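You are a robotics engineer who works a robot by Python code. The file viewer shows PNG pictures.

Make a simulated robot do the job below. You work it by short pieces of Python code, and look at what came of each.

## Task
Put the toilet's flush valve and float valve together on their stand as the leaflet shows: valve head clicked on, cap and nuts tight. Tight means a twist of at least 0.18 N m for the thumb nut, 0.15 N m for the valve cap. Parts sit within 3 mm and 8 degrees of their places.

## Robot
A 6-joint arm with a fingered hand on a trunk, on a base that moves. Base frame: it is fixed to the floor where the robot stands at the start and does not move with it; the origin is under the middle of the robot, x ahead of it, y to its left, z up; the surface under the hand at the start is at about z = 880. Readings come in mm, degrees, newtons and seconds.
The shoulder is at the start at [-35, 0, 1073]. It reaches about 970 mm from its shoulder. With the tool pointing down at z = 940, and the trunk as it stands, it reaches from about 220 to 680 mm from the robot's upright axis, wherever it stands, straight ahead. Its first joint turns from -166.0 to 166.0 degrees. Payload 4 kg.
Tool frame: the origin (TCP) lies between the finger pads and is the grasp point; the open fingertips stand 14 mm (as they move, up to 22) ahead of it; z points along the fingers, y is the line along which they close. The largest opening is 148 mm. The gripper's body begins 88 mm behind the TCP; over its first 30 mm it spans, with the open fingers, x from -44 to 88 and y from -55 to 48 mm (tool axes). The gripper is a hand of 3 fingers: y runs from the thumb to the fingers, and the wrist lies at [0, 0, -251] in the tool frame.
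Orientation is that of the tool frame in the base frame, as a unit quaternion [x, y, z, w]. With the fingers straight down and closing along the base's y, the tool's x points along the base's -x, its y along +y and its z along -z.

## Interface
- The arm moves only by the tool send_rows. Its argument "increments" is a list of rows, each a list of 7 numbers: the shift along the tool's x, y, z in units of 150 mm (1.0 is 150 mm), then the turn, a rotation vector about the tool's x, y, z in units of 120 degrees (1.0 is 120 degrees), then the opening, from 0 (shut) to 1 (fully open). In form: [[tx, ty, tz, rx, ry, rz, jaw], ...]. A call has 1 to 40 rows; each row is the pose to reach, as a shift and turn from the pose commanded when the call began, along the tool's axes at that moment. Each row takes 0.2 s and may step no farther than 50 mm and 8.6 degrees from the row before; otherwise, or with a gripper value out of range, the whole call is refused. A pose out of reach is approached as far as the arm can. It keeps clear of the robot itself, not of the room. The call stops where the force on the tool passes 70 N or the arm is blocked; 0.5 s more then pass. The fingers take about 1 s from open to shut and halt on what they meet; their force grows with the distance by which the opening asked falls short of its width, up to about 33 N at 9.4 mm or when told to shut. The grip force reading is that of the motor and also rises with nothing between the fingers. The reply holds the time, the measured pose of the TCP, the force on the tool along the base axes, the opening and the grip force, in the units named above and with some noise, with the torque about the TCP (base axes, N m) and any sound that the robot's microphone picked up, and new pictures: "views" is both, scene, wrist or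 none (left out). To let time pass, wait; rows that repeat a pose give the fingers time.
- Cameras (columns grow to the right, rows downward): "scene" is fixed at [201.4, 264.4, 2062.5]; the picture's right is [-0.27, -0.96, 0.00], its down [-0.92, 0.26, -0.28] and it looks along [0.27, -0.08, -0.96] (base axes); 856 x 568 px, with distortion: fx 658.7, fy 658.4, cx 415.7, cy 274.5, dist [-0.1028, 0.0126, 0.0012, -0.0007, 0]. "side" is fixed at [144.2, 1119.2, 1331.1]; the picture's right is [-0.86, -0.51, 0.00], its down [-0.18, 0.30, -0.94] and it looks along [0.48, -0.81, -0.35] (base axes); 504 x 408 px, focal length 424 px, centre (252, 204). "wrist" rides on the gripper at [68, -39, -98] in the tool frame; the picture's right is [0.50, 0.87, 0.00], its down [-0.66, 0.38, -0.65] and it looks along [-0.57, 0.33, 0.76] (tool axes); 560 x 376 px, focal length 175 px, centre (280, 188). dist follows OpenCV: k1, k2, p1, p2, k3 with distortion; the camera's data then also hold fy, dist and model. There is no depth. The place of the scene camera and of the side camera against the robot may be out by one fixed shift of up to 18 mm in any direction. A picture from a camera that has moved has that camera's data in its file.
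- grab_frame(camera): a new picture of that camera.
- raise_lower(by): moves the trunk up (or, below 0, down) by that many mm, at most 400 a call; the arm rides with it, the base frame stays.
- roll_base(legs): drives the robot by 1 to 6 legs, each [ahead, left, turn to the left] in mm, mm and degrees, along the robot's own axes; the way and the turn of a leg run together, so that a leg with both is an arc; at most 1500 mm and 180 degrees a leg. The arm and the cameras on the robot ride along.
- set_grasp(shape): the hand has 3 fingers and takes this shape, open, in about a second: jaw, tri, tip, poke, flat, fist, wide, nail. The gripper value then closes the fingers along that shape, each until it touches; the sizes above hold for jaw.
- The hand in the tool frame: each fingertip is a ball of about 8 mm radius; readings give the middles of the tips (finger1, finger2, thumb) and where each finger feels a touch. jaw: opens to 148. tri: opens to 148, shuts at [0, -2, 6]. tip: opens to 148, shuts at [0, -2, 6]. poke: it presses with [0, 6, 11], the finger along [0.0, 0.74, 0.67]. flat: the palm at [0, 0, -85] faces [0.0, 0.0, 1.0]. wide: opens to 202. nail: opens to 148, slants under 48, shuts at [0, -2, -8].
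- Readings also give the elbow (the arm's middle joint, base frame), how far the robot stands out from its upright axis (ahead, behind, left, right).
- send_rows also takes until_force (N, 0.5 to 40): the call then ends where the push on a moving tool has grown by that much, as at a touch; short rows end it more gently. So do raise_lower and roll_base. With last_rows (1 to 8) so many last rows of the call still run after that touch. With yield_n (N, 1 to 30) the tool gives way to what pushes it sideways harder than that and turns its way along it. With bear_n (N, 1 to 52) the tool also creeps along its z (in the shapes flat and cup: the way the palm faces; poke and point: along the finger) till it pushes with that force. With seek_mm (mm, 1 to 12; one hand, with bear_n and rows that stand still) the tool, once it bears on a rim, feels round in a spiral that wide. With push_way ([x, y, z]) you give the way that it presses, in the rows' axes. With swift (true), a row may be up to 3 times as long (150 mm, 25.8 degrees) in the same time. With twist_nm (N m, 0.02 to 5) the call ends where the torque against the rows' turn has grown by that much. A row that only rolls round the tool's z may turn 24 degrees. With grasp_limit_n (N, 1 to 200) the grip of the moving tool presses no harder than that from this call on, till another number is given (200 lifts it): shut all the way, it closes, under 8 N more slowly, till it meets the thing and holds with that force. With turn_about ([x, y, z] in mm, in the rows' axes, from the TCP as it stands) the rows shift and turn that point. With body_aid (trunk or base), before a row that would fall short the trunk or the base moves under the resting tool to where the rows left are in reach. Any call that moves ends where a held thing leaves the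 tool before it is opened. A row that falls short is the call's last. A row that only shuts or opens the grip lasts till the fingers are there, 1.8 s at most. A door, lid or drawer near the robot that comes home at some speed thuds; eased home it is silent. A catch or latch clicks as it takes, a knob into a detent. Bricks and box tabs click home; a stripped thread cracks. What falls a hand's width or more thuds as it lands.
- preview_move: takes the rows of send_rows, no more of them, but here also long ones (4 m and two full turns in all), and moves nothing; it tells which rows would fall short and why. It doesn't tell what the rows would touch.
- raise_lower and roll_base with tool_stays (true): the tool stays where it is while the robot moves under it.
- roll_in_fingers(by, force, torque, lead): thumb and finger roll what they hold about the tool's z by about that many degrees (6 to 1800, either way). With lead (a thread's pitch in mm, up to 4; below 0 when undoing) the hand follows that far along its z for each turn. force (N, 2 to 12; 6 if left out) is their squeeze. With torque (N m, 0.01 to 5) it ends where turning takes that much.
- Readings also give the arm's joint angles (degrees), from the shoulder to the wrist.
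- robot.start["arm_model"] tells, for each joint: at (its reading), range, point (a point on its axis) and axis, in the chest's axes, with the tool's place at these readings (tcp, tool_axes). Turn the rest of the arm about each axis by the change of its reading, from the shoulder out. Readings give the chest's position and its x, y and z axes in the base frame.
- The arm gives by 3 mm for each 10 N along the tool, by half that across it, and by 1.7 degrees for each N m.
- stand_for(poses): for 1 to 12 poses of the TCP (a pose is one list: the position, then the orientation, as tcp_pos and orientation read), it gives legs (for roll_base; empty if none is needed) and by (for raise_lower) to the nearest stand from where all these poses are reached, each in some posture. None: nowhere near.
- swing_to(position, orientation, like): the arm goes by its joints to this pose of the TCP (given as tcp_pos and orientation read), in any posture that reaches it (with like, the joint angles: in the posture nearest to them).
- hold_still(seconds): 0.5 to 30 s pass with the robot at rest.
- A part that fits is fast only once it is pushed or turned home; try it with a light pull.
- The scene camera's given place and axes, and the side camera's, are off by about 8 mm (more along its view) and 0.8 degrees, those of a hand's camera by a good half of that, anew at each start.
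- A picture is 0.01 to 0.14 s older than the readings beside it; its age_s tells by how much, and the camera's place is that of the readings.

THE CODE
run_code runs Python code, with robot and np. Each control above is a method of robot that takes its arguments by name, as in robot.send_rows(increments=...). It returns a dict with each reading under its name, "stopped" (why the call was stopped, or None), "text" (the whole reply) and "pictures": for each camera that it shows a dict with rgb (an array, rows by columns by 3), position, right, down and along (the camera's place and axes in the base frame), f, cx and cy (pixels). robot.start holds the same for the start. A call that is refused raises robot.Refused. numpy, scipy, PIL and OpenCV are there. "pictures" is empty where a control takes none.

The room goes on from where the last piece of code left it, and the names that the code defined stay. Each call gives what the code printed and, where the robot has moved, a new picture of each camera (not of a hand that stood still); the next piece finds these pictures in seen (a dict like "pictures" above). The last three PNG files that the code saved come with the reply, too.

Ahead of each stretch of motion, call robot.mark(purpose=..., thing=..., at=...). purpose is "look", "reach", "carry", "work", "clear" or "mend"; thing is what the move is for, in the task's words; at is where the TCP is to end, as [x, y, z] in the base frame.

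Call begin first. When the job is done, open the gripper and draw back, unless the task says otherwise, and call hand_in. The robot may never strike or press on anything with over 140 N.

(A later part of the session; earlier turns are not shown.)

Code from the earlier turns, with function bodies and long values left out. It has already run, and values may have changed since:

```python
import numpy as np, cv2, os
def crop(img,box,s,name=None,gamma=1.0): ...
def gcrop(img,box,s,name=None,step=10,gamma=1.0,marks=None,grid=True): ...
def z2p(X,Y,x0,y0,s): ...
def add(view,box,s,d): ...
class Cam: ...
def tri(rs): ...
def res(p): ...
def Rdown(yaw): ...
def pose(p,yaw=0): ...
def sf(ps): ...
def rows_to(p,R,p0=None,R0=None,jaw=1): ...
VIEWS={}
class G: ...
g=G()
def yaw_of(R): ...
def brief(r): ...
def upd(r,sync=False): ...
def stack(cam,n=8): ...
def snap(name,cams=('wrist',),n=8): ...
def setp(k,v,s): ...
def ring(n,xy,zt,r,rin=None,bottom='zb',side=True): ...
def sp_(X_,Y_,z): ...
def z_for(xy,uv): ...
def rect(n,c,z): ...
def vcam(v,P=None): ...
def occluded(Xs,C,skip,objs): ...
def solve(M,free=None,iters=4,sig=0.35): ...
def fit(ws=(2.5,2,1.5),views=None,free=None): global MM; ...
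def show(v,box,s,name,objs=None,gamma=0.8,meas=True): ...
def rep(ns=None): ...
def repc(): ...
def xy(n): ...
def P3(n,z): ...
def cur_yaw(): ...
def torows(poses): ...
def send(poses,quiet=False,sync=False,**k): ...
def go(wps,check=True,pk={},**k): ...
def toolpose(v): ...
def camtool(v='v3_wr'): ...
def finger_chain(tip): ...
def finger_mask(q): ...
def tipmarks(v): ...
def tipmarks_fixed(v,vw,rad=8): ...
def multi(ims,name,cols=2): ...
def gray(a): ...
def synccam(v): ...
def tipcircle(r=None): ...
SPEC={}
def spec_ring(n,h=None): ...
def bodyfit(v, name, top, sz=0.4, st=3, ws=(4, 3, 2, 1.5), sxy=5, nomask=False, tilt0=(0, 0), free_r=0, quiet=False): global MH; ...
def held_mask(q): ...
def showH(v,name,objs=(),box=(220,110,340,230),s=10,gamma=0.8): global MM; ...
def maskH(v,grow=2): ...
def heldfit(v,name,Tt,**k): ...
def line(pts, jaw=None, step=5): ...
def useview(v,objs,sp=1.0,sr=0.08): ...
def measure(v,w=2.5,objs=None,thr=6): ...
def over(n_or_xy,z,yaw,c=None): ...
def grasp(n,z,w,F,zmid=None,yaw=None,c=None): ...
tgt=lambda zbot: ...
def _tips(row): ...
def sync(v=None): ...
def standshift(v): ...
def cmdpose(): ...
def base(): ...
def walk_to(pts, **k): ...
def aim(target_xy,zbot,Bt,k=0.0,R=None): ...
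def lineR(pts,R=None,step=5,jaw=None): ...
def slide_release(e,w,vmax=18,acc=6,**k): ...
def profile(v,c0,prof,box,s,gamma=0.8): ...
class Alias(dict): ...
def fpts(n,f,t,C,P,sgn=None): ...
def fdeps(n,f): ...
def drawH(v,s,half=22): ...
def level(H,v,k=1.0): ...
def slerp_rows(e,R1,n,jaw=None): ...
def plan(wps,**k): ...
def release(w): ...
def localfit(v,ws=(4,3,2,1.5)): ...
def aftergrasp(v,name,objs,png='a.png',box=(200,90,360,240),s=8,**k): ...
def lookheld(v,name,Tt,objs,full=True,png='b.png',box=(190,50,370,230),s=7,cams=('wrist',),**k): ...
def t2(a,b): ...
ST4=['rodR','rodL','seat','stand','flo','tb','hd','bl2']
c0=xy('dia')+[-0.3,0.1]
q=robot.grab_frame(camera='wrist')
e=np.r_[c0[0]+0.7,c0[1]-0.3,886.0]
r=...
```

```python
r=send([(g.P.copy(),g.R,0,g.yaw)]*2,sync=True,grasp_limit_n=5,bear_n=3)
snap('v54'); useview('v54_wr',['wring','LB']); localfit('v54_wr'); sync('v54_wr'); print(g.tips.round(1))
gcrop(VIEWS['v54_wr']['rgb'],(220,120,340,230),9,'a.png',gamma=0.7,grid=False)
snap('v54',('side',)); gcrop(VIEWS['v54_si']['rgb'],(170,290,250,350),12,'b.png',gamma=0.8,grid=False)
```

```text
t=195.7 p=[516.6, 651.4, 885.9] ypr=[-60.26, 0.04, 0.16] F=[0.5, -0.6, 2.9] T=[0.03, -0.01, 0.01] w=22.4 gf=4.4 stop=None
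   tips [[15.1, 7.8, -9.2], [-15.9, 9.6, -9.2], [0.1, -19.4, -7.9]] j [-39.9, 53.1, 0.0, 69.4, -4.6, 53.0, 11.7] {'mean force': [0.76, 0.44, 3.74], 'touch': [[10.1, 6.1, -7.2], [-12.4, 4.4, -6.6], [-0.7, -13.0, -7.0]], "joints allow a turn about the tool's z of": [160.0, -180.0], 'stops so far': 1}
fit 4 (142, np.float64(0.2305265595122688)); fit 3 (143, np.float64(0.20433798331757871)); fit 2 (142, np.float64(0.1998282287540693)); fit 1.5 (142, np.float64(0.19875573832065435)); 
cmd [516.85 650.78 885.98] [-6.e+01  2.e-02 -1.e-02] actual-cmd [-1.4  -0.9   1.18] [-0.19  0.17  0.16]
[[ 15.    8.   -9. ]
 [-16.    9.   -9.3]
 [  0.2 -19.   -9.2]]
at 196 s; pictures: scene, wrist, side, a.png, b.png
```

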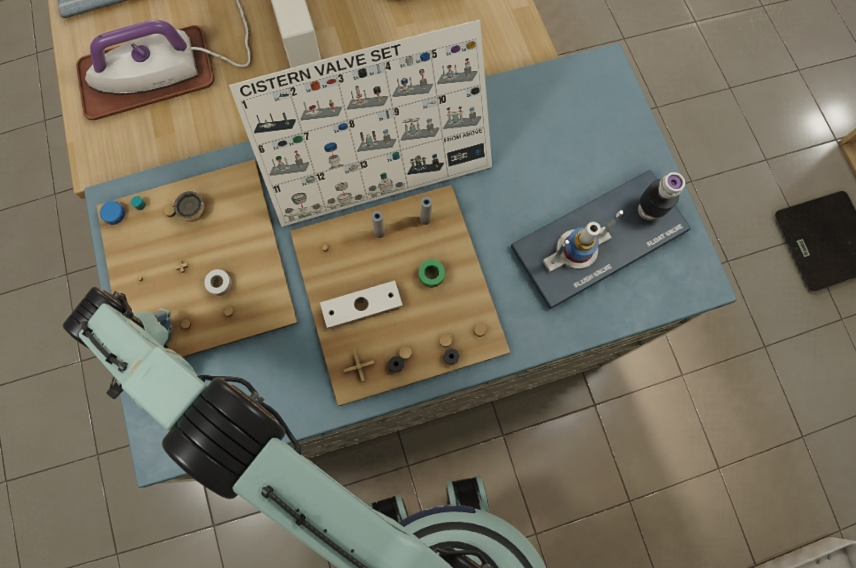

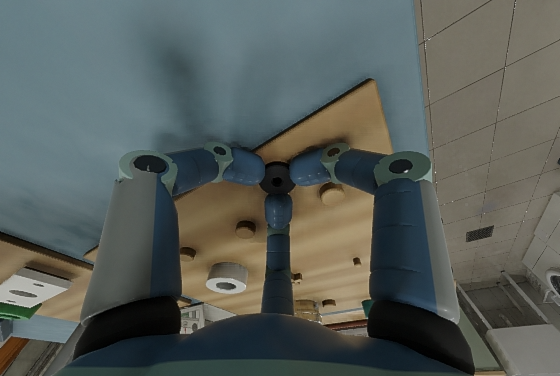

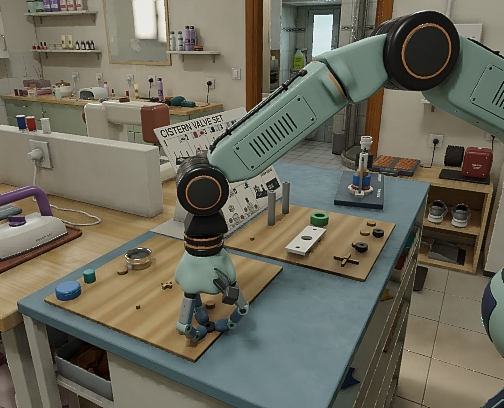

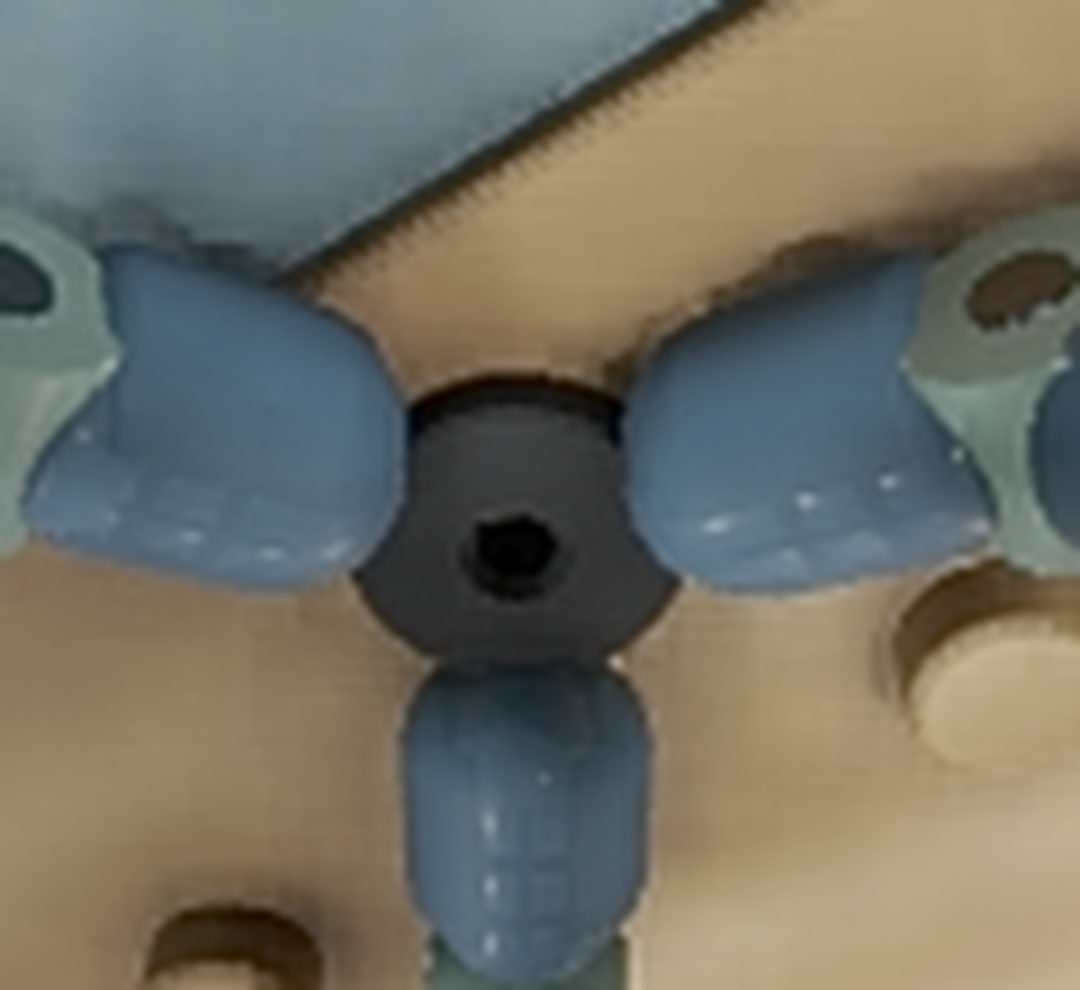

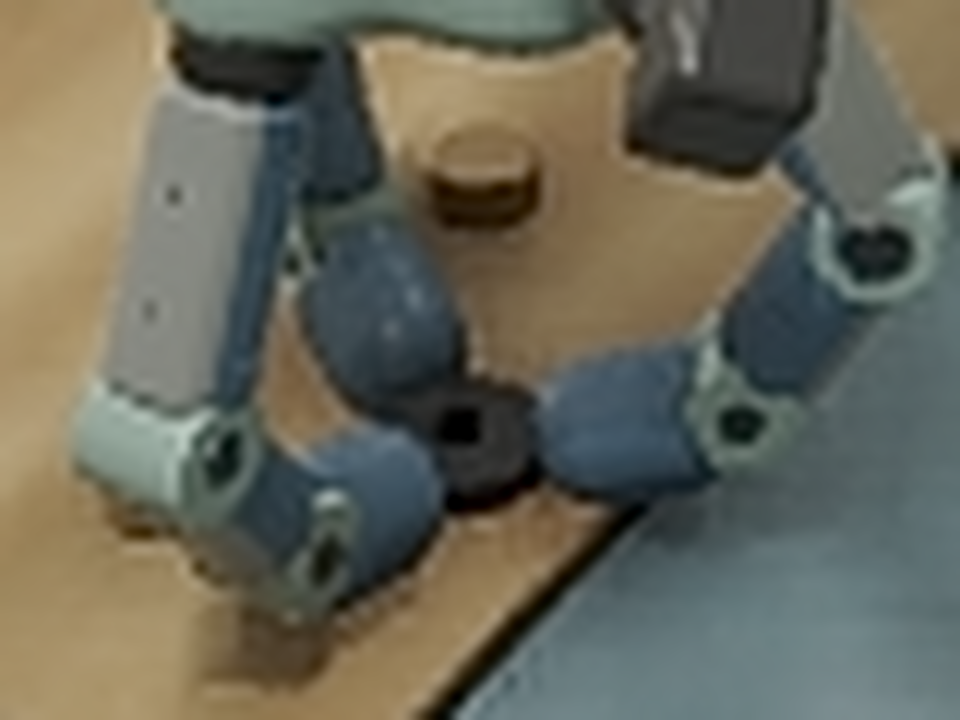

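```python
SPEC['dia']=dict(F=[('circ',0,12.3,'all'),('circ',5.2,12.3,'near'),('circ',0,3.8,'all')],h=5.2)
H0=bodyfit('v54_wr','dia',np.r_[515.5,650.5,891.0],free_r=0.5)
robot.mark(purpose='carry',thing='black diaphragm',at=[542.1,-289.0,1037.0])
r=send([(g.P+[0,0,d],Rdown(-60),0,-60) for d in (3,8,15,23,31,39,47,55,61,64)])
H=lookheld('v55','dia',H0['Tt'],['wring','LB'],full=False,box=(220,120,340,230),s=9)
```

```text
dia (58, np.float64(0.19483723113331589)) top [514.56 650.03 890.98] bottom [514.7  649.96 885.79] tilt [-1.6  0.8] sd [np.float64(0.28), np.float64(0.2), np.float64(0.4), np.float64(1.33), np.float64(1.21)] tool T,B [ 0.59 -0.7  -3.82] [ 0.44 -0.6   1.38] {'H.r3.80': np.float64(3.41), 'H.r12.30': np.float64(12.36)}
t=198.2 p=[515.8, 650.6, 950.5] ypr=[-60.26, 0.04, 0.16] F=[0.5, 0.3, 0.7] T=[0.0, 0.02, 0.01] w=21.5 gf=4.9 stop=None
   tips [[15.1, 7.6, -8.5], [-15.2, 9.4, -9.7], [0.1, -19.4, -7.9]] j [-40.2, 47.5, 0.0, 69.0, -4.4, 58.9, 11.5] {'touch': [[9.6, 5.5, -4.9], [-10.1, 4.6, -5.1], [-0.7, -12.3, -6.4]], "joints allow a turn about the tool's z of": [160.0, -180.0], 'stops so far': 1}
fit 4 (146, np.float64(0.18882214638290373)); fit 3 (146, np.float64(0.20128886574274124)); fit 2 (146, np.float64(0.19453685737572043)); fit 1.5 (146, np.float64(0.19484641149950674)); 
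cmd [516.73 650.97 950.  ] [-60.   0.   0.] actual-cmd [-0.65 -2.81 -0.31] [-0.28 -0.04  0.15]
dia (64, np.float64(0.3014563300563138)) top [514.19 648.82 953.56] bottom [514.28 648.74 948.36] tilt [-1.1  0.9] sd [np.float64(0.22), np.float64(0.18), np.float64(0.35), np.float64(1.11), np.float64(1.1)] tool T,B [ 1.53 -1.31 -3.86] [ 1.4  -1.28  1.33] {}
at 198 s; pictures: scene, wrist, side, b.png
```

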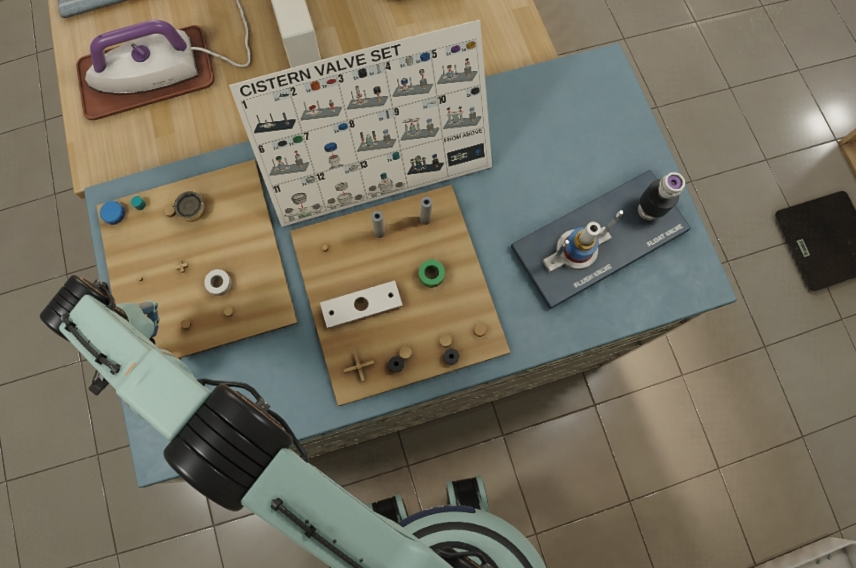

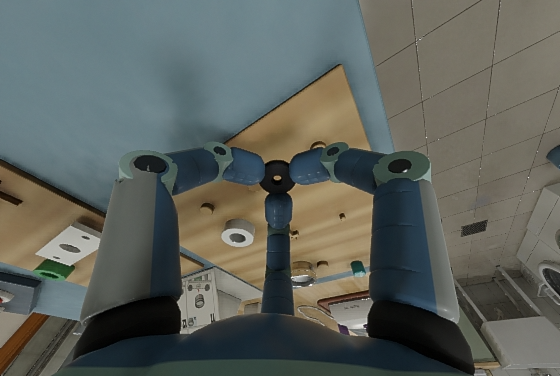

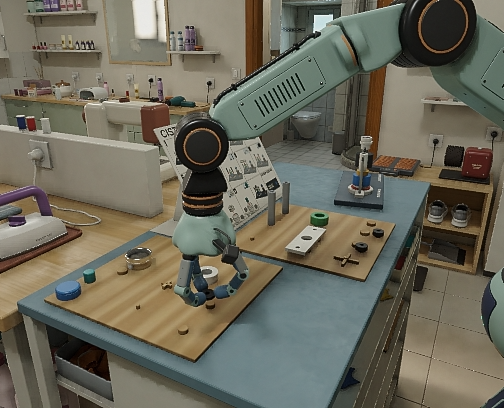

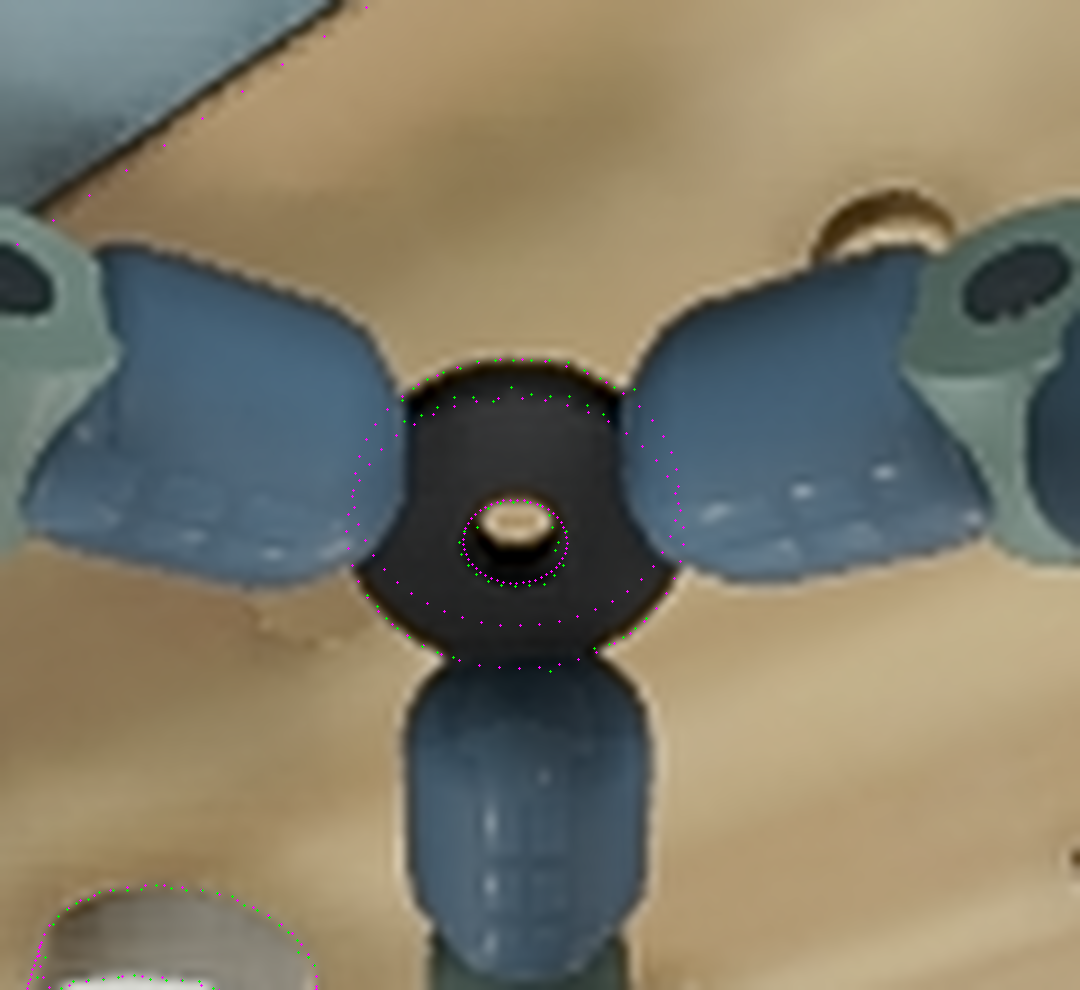

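```python
import time
def holec(q):
    im=q['rgb'].astype(float).mean(2)[172:183,271:284]; w=np.clip(im-70,0,None); ys,xs=np.mgrid[172:183,271:284]
    return np.round([(w*xs).sum()/w.sum(),(w*ys).sum()/w.sum(),w.sum()],2)
print(holec(VIEWS['v55_wr']))
for i in range(4):
    q=stack('wrist',4); print(holec(q)); time.sleep(0.6)
```

```text
[ 276.93  177.44 1708.29]
[ 276.92  177.44 1604.5 ]
[ 276.93  177.45 1456.83]
[ 276.93  177.44 1697.75]
[ 276.93  177.44 1659.33]
at 198 s; pictures: none, as the robot has not moved
```

```python
Tt,Bt=np.array([0.6,-0.8,-2.4]),np.array([0.6,-0.8,2.8])
walk_to([(25,105)])
e=aim(xy('hd'),1034.6+9,Bt,0,Rdown(-60))
r=go([((520,330,1025),-60,0,80),((535,50,1064),-60,0,80),(np.r_[e[0],e[1]+12,1064],-60,0,14),(e,-60,0)],pk=dict(vmax=34,acc=7))
H=lookheld('v56','dia',Tt,ST4,box=(220,110,340,230),s=9)
gcrop(VIEWS['v56_wr']['rgb'],(220,110,340,230),9,'a.png',gamma=0.7,grid=False)
print(xy('hd'))
```

```text
t=200.3 p=[506.0, 506.9, 950.5] ypr=[-60.51, -0.02, 0.26] F=[0.3, -0.6, -0.1] T=[0.0, 0.02, -0.02] w=21.5 gf=4.9 stop=None
   tips [[15.1, 7.6, -8.5], [-16.4, 6.9, -8.0], [0.1, -19.4, -7.9]] j [-40.3, 47.5, 0.0, 68.9, -4.4, 59.0, 11.5] {'touch': [[9.7, 4.9, -5.5], [-10.7, 4.5, -5.7], [-0.8, -12.6, -5.0]], 'stops so far': 1}
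base [ 25.4 112.2  -1.6] [-295.0, 21.0]
t=206.7 p=[542.8, -289.0, 1046.7] ypr=[-60.0, 0.16, -0.04] F=[1.3, 0.4, -0.8] T=[-0.02, 0.02, 0.0] w=21.5 gf=3.5 stop=None
   tips [[15.6, 7.2, -9.1], [-15.8, 8.2, -9.7], [0.1, -19.4, -7.9]] j [36.5, 48.4, 0.0, 50.2, 3.5, 76.6, -68.6] {'touch': [[10.1, 5.0, -4.9], [-10.9, 5.8, -5.5], [-1.4, -13.0, -4.3]], "joints allow a turn about the tool's z of": [240.0, -100.0], 'stops so far': 1}
fit 4 (181, np.float64(1.0742200967244018)); fit 3 (182, np.float64(0.4392237188703825)); fit 2 (174, np.float64(0.20157426516521382)); fit 1.5 (170, np.float64(0.15852867399884066)); 
fit 2 (21374, np.float64(0.19137782442564594)); fit 1.5 (20964, np.float64(0.1843770651669707)); 
cmd [ 542.64 -289.07 1046.35] [-6.e+01 -1.e-02  2.e-02] actual-cmd [-0.38 -0.88  0.82] [ 0.02  0.15 -0.15]
dia (54, np.float64(0.2949278538447868)) top [ 540.81 -289.84 1049.6 ] bottom [ 540.7  -289.77 1044.41] tilt [ 1.1 -0.7] sd [np.float64(0.25), np.float64(0.21), np.float64(0.38), np.float64(1.13), np.float64(1.21)] tool T,B [ 0.82 -1.21 -2.43] [ 0.94 -1.25  2.77] {}
[ 541.46103356 -288.86554404]
at 207 s; pictures: scene, wrist, side, b.png, a.png
```

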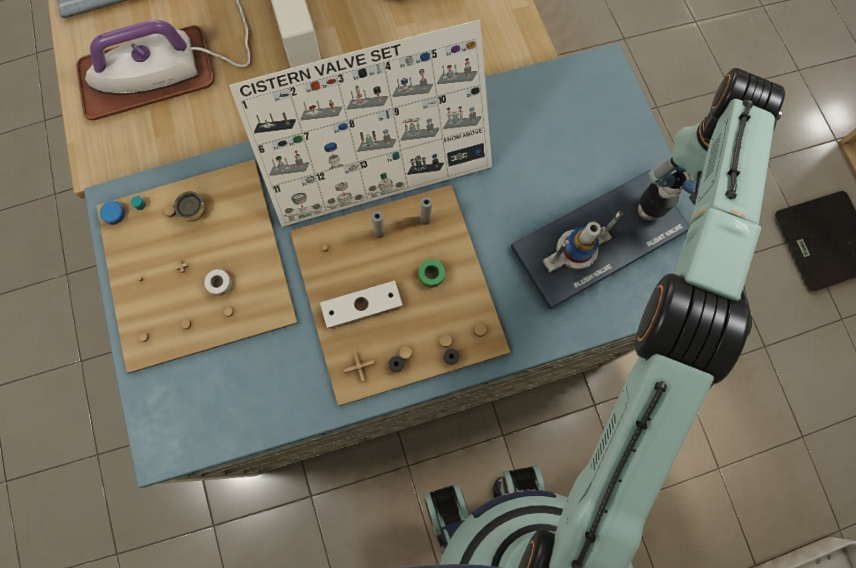

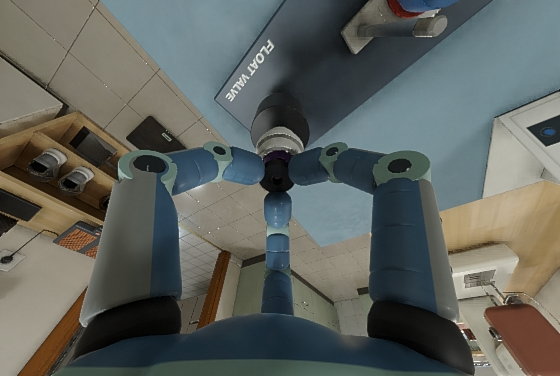

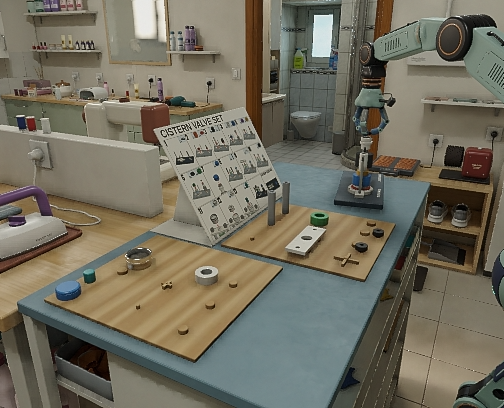

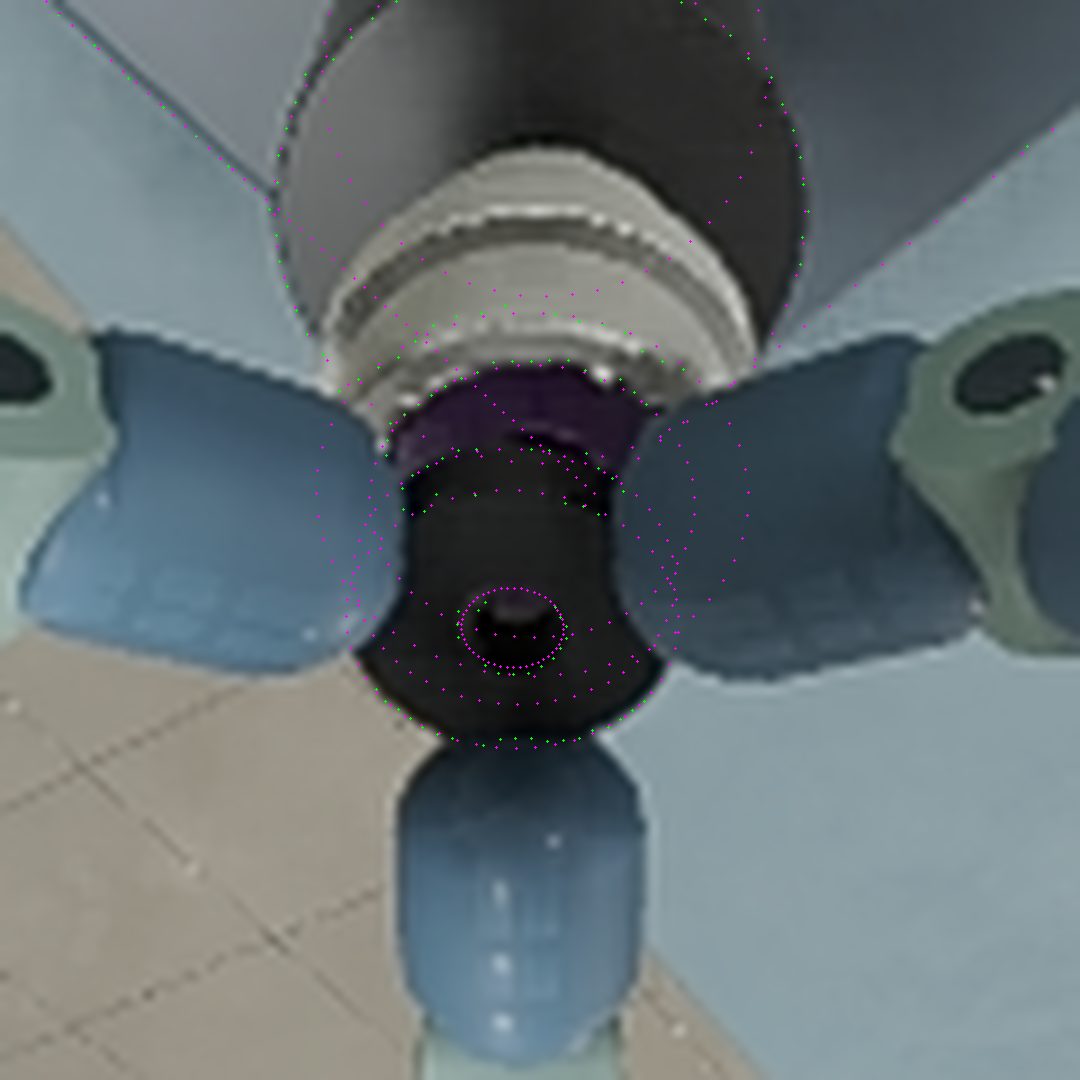

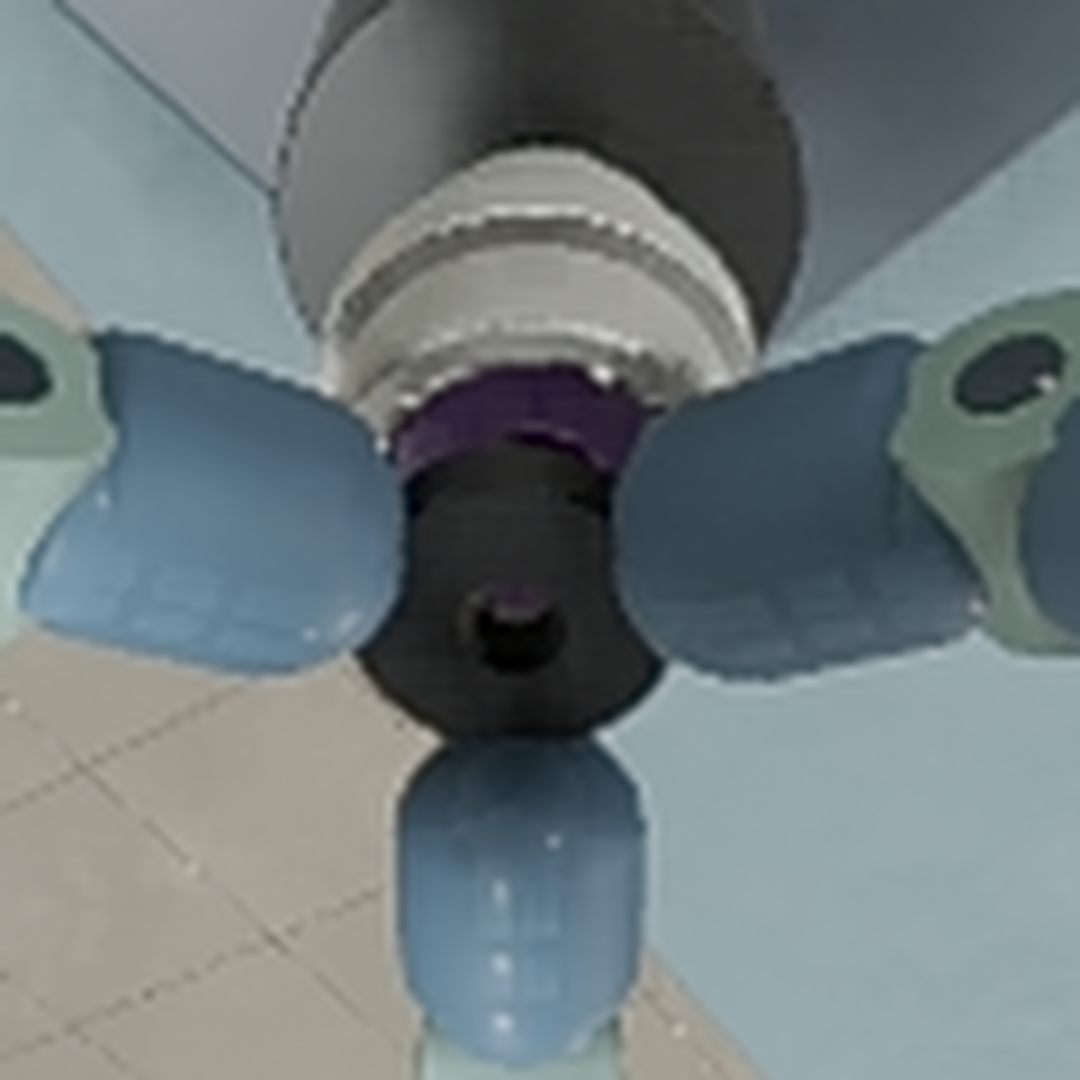

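```python
x,y=g.P[0]+0.85,g.P[1]+1.25
r=send(lineR([(x,y,1042.0)],step=2)+[((x,y,z),Rdown(-60),0,-60) for z in (1040.5,1039,1038,1037.2,1036.5)],until_force=2)
H=lookheld('v57','dia',np.array([0.5,-1.0,-1.8]),ST4,full=False,box=(220,110,340,230),s=9)
gcrop(VIEWS['v57_wr']['rgb'],(220,110,340,230),9,'a.png',gamma=0.7,grid=False)
```

```text
t=208.5 p=[544.7, -287.1, 1036.1] ypr=[-60.0, 0.06, -0.1] F=[0.0, 0.0, -0.3] T=[0.03, -0.01, -0.01] w=21.5 gf=3.6 stop=None
   tips [[15.6, 7.2, -9.1], [-15.8, 8.2, -9.7], [0.1, -19.4, -7.9]] j [36.3, 48.8, 0.0, 51.1, 3.5, 75.2, -68.5] {'touch': [[10.3, 4.5, -5.1], [-11.0, 4.5, -4.9], [-1.7, -13.1, -4.6]], "joints allow a turn about the tool's z of": [240.0, -100.0], 'stops so far': 1}
fit 4 (153, np.float64(0.9663703416620532)); fit 3 (154, np.float64(0.5831663443692907)); fit 2 (155, np.float64(0.33912950479938236)); fit 1.5 (155, np.float64(0.3033602591904986)); 
cmd [ 543.46 -287.63 1036.7 ] [-6.e+01 -0.e+00 -1.e-02] actual-cmd [ 0.22 -1.13  0.85] [ 0.07  0.17 -0.21]
dia (53, np.float64(0.2543239785134944)) top [ 543.11 -288.93 1039.29] bottom [ 542.92 -288.92 1034.09] tilt [ 2. -0.] sd [np.float64(0.29), np.float64(0.23), np.float64(0.39), np.float64(1.18), np.float64(1.25)] tool T,B [ 0.14 -0.6  -1.73] [ 0.25 -0.73  3.47] {}
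at 209 s; pictures: scene, wrist, side, b.png, a.png
```

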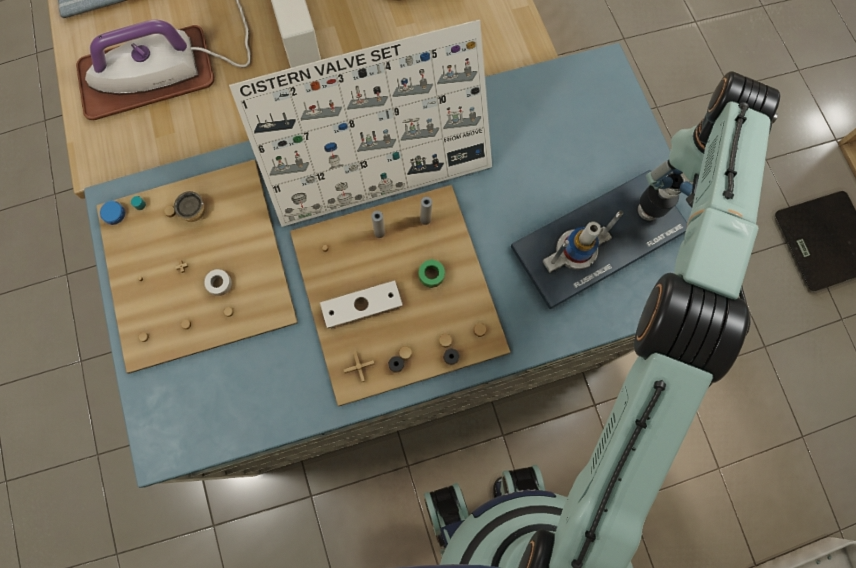

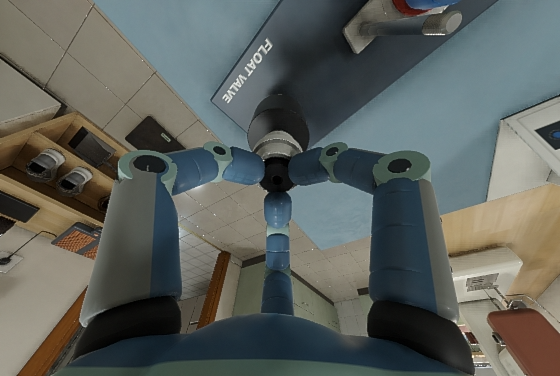

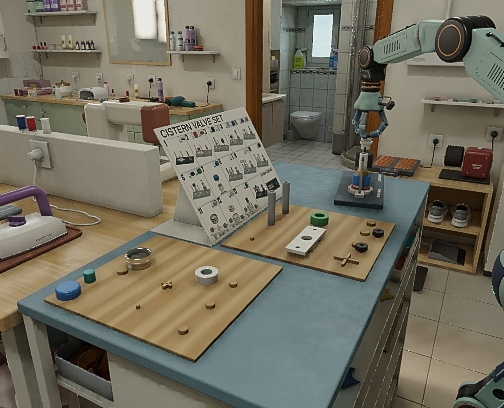

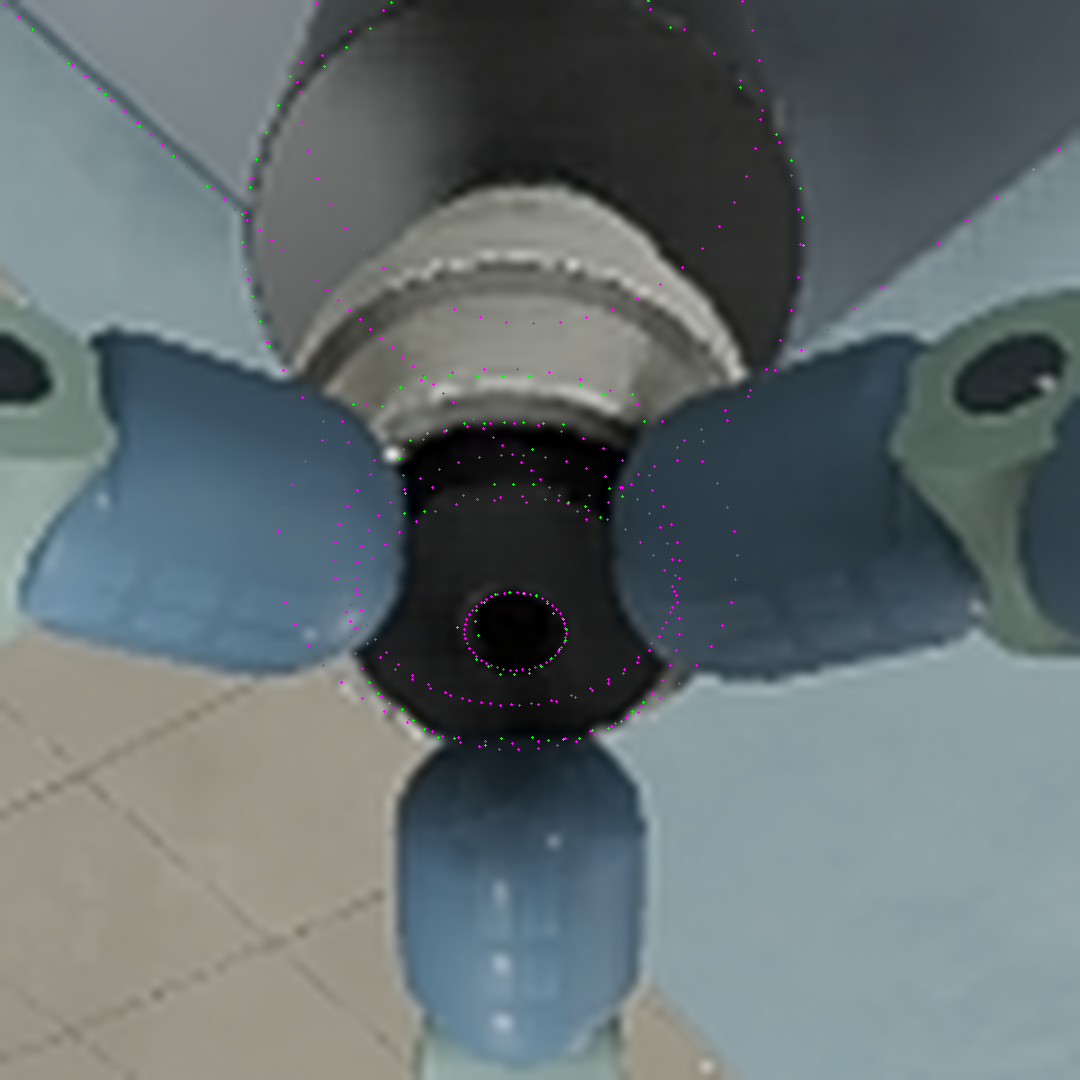

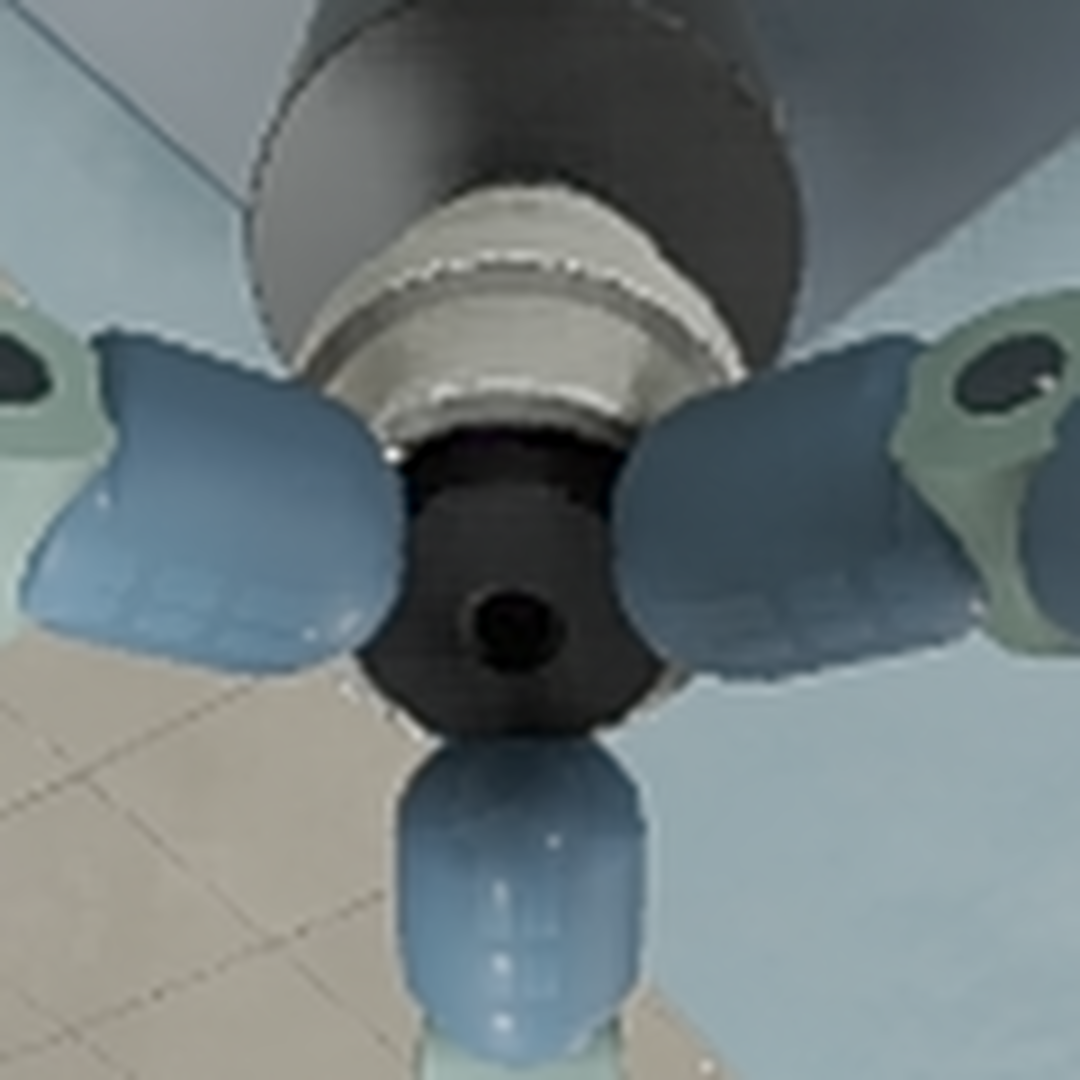

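```python
x,y=g.P[0]-0.7,g.P[1]+0.1
r=send([((x,y,z),Rdown(-60),0,-60) for z in (1036.2,1035.6,1035.0)],until_force=2)
if r['stopped']: sync()
if abs(r['ft_force'][2])<4:
    r=release(31)
snap('v58'); useview('v58_wr',['rodR','rodL','seat','stand','flo','tb','bl2']); localfit('v58_wr'); sync('v58_wr')
gcrop(VIEWS['v58_wr']['rgb'],(220,110,340,230),9,'a.png',gamma=0.7,grid=False)
```

```text
t=209.3 p=[543.6, -288.3, 1036.1] ypr=[-60.0, 0.06, -0.1] F=[0.2, -1.1, 1.2] T=[0.01, -0.03, -0.01] w=21.5 gf=3.2 stop=None
   tips [[15.3, 8.0, -9.1], [-15.8, 8.2, -9.7], [0.1, -19.4, -7.9]] j [36.4, 48.7, 0.0, 51.5, 3.6, 75.0, -68.6] {'touch': [[12.5, 5.1, -2.6], [-12.1, 4.1, -4.2], [-1.0, -12.8, -4.8]], "joints allow a turn about the tool's z of": [240.0, -100.0], 'stops so far': 1}
t=210.4 p=[543.7, -288.4, 1035.9] ypr=[-60.0, 0.06, -0.1] F=[0.1, 0.3, 0.4] T=[-0.02, -0.05, 0.02] w=30.1 gf=0.1 stop=None
   tips [[18.5, 10.1, -8.9], [-19.6, 9.5, -9.2], [0.6, -23.2, -9.2]] j [36.4, 48.7, 0.0, 51.5, 3.6, 75.0, -68.6] {'mean force': [-0.33, -0.48, 0.91], "joints allow a turn about the tool's z of": [240.0, -100.0], 'stops so far': 1}
fit 4 (158, np.float64(0.17173066741912163)); fit 3 (155, np.float64(0.15319388918583132)); fit 2 (150, np.float64(0.14132357220163344)); fit 1.5 (146, np.float64(0.13963823683854706)); 
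cmd [ 542.78 -287.78 1035.16] [-6.001e+01  2.000e-02 -1.000e-02] actual-cmd [-0.37 -1.62  0.81] [ 0.02  0.08 -0.18]
at 210 s; pictures: scene, wrist, side, a.png
```

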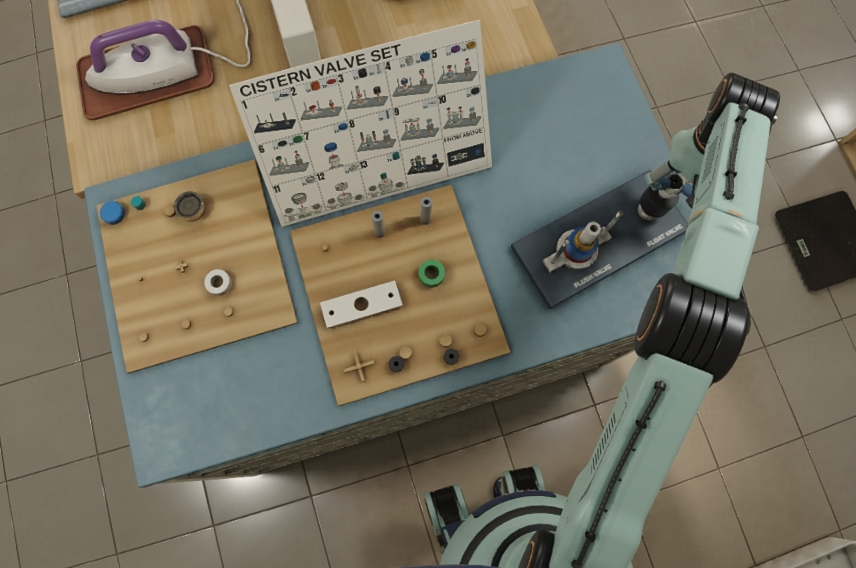

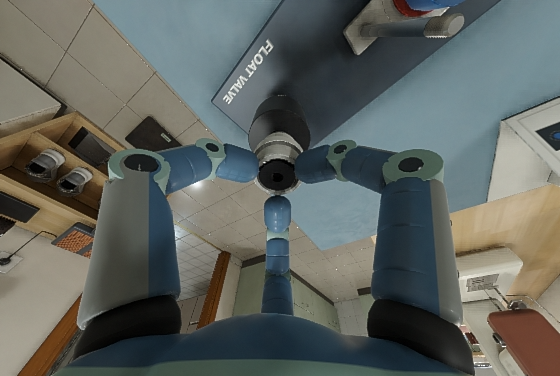

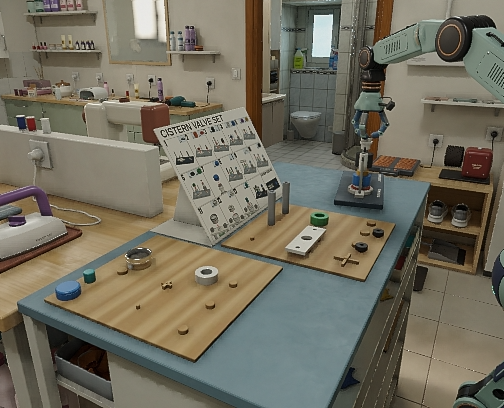

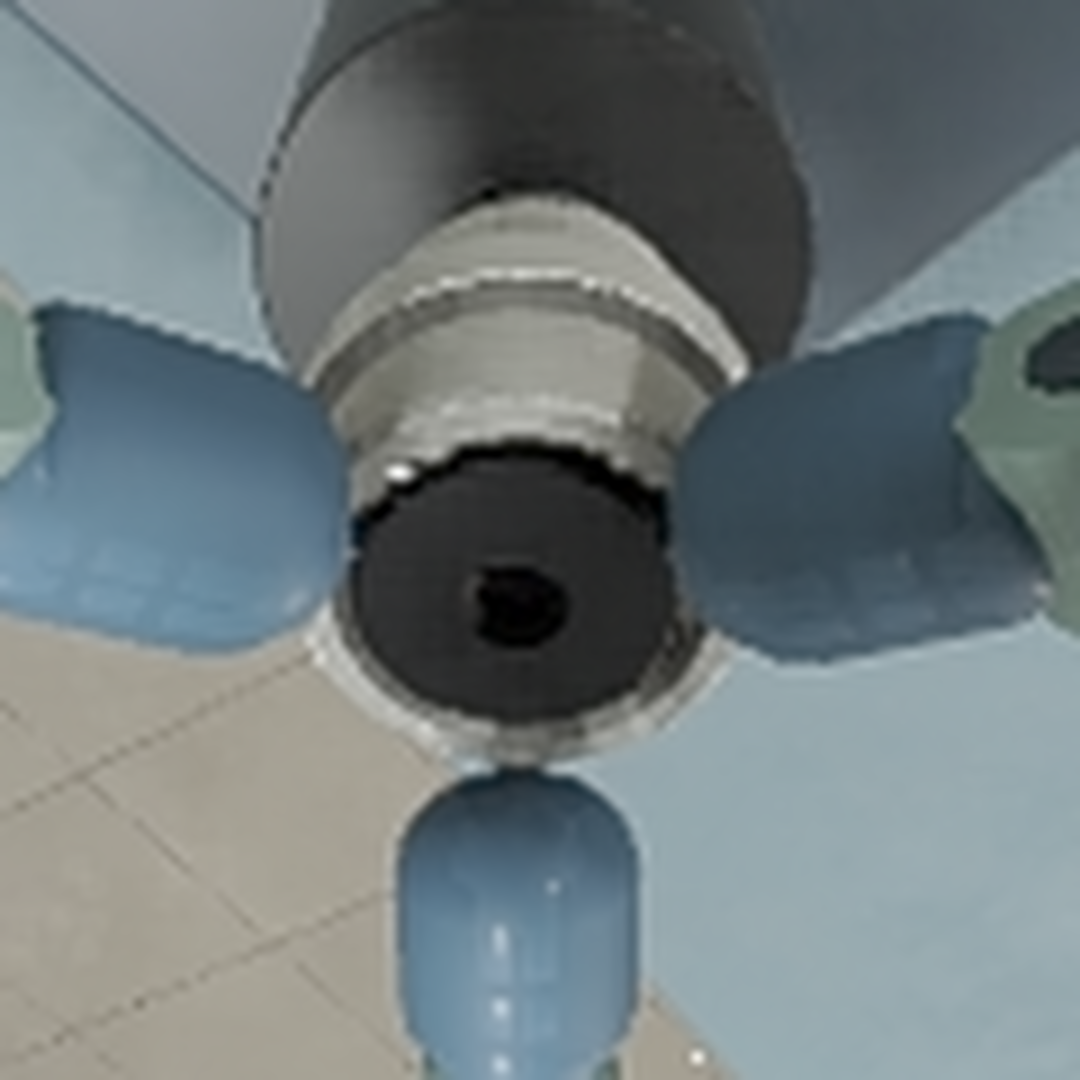

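```python
Hd=bodyfit('v58_wr','dia',np.r_[542.0,-289.0,1035.3],sz=2,sxy=0.5)
robot.mark(purpose='reach',thing='green ring',at=[float(v) for v in over('green',909,-76)])
e=over('green',958,-76)
r=go([((542.8,-286,1066),-61,34,18),((534,20,1052),-72,50,50),(np.r_[e[0],e[1]-6,1000],-76,60,25),(e,-76,62)])
r=upd(robot.set_grasp(shape='jaw')); brief(r); g.jaw=1.0
snap('v59'); useview('v59_wr',['green','slA','slB','plate','hC','hR','hL','RB','nutA','nutB'])
localfit('v59_wr'); fit((2,1.5)); sync('v59_wr'); rep(['green','slB','slA','plate','hL','hR','hC','nutA','nutB'])
show('v59_wr',(130,0,430,230),4,'a.png')
```

```text
dia (89, np.float64(0.2904617255737273)) top [ 541.69 -289.36 1035.23] bottom [ 541.46 -289.36 1030.03] tilt [ 2.6 -0. ] sd [np.float64(0.3), np.float64(0.22), np.float64(0.53), np.float64(1.05), np.float64(1.13)] tool T,B [ 0.4  -0.6   0.75] [ 0.52 -0.78  5.94] {}
t=214.0 p=[527.0, 143.5, 959.2] ypr=[-75.87, -0.09, -0.07] F=[-0.1, -0.7, 0.0] T=[0.03, 0.0, 0.01] w=61.5 gf=0.0 stop=None
   tips [[32.6, 19.9, 0.2], [-33.8, 20.2, -0.1], [0.0, -39.5, -0.6]] j [-4.8, 29.5, 0.0, 100.1, -0.9, 44.2, -10.1] {"joints allow a turn about the tool's z of": [180.0, -160.0], 'stops so far': 1}
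t=214.9 p=[527.2, 143.5, 959.3] ypr=[-75.87, -0.09, -0.07] F=[0.5, 0.3, 0.1] T=[-0.02, -0.01, -0.02] w=142.0 gf=0.0 stop=None
   tips [[70.6, 41.0, 6.3], [-69.8, 40.2, 6.7], [-0.7, -80.1, 5.8]] j [-4.8, 29.5, 0.0, 100.1, -0.8, 44.2, -10.1] {'stops so far': 1}
fit 4 (337, np.float64(0.225545448105336)); fit 3 (339, np.float64(0.22634081978850684)); fit 2 (339, np.float64(0.22373957247020362)); fit 1.5 (337, np.float64(0.2225907908397552)); 
fit 2 (22057, np.float64(0.19093022697641412)); fit 1.5 (21679, np.float64(0.18436852308902574)); 
cmd [526.33 143.19 957.78] [-7.6e+01 -2.0e-02  1.0e-02] actual-cmd [-0.28 -1.32  1.98] [ 0.16 -0.2  -0.1 ]
green x=526.2(0.3) y=142.9(0.3) z=906.6(0.1) r=23.5(0.0) ri=12.8(0.0)
slB x=633.8(0.3) y=125.4(0.3) z=974.7(0.1) r=9.7(0.0) ri=4.1(0.1)
slA x=630.1(0.3) y=215.2(0.3) z=974.5(0.1) r=9.8(0.0) ri=4.4(0.0)
plate z=903.1(0.1) x=502.1(0.3) y=280.0(0.3) a=2.4(0.0) u=24.1(0.0) v=70.2(0.0)
hL x=499.8(0.3) y=335.3(0.3) r=4.9(0.0)
hR x=504.5(0.3) y=225.0(0.3) r=4.8(0.0)
hC x=502.3(0.3) y=279.9(0.3) r=12.6(0.0)
nutA x=382.5(0.3) y=246.3(0.3) z=901.3(0.1) r=13.5(0.0) ri=4.5(0.0)
nutB x=370.6(0.3) y=149.3(0.3) z=901.0(0.3) r=13.6(0.1) ri=4.5(0.1)
at 215 s; pictures: scene, wrist, side, a.png
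```

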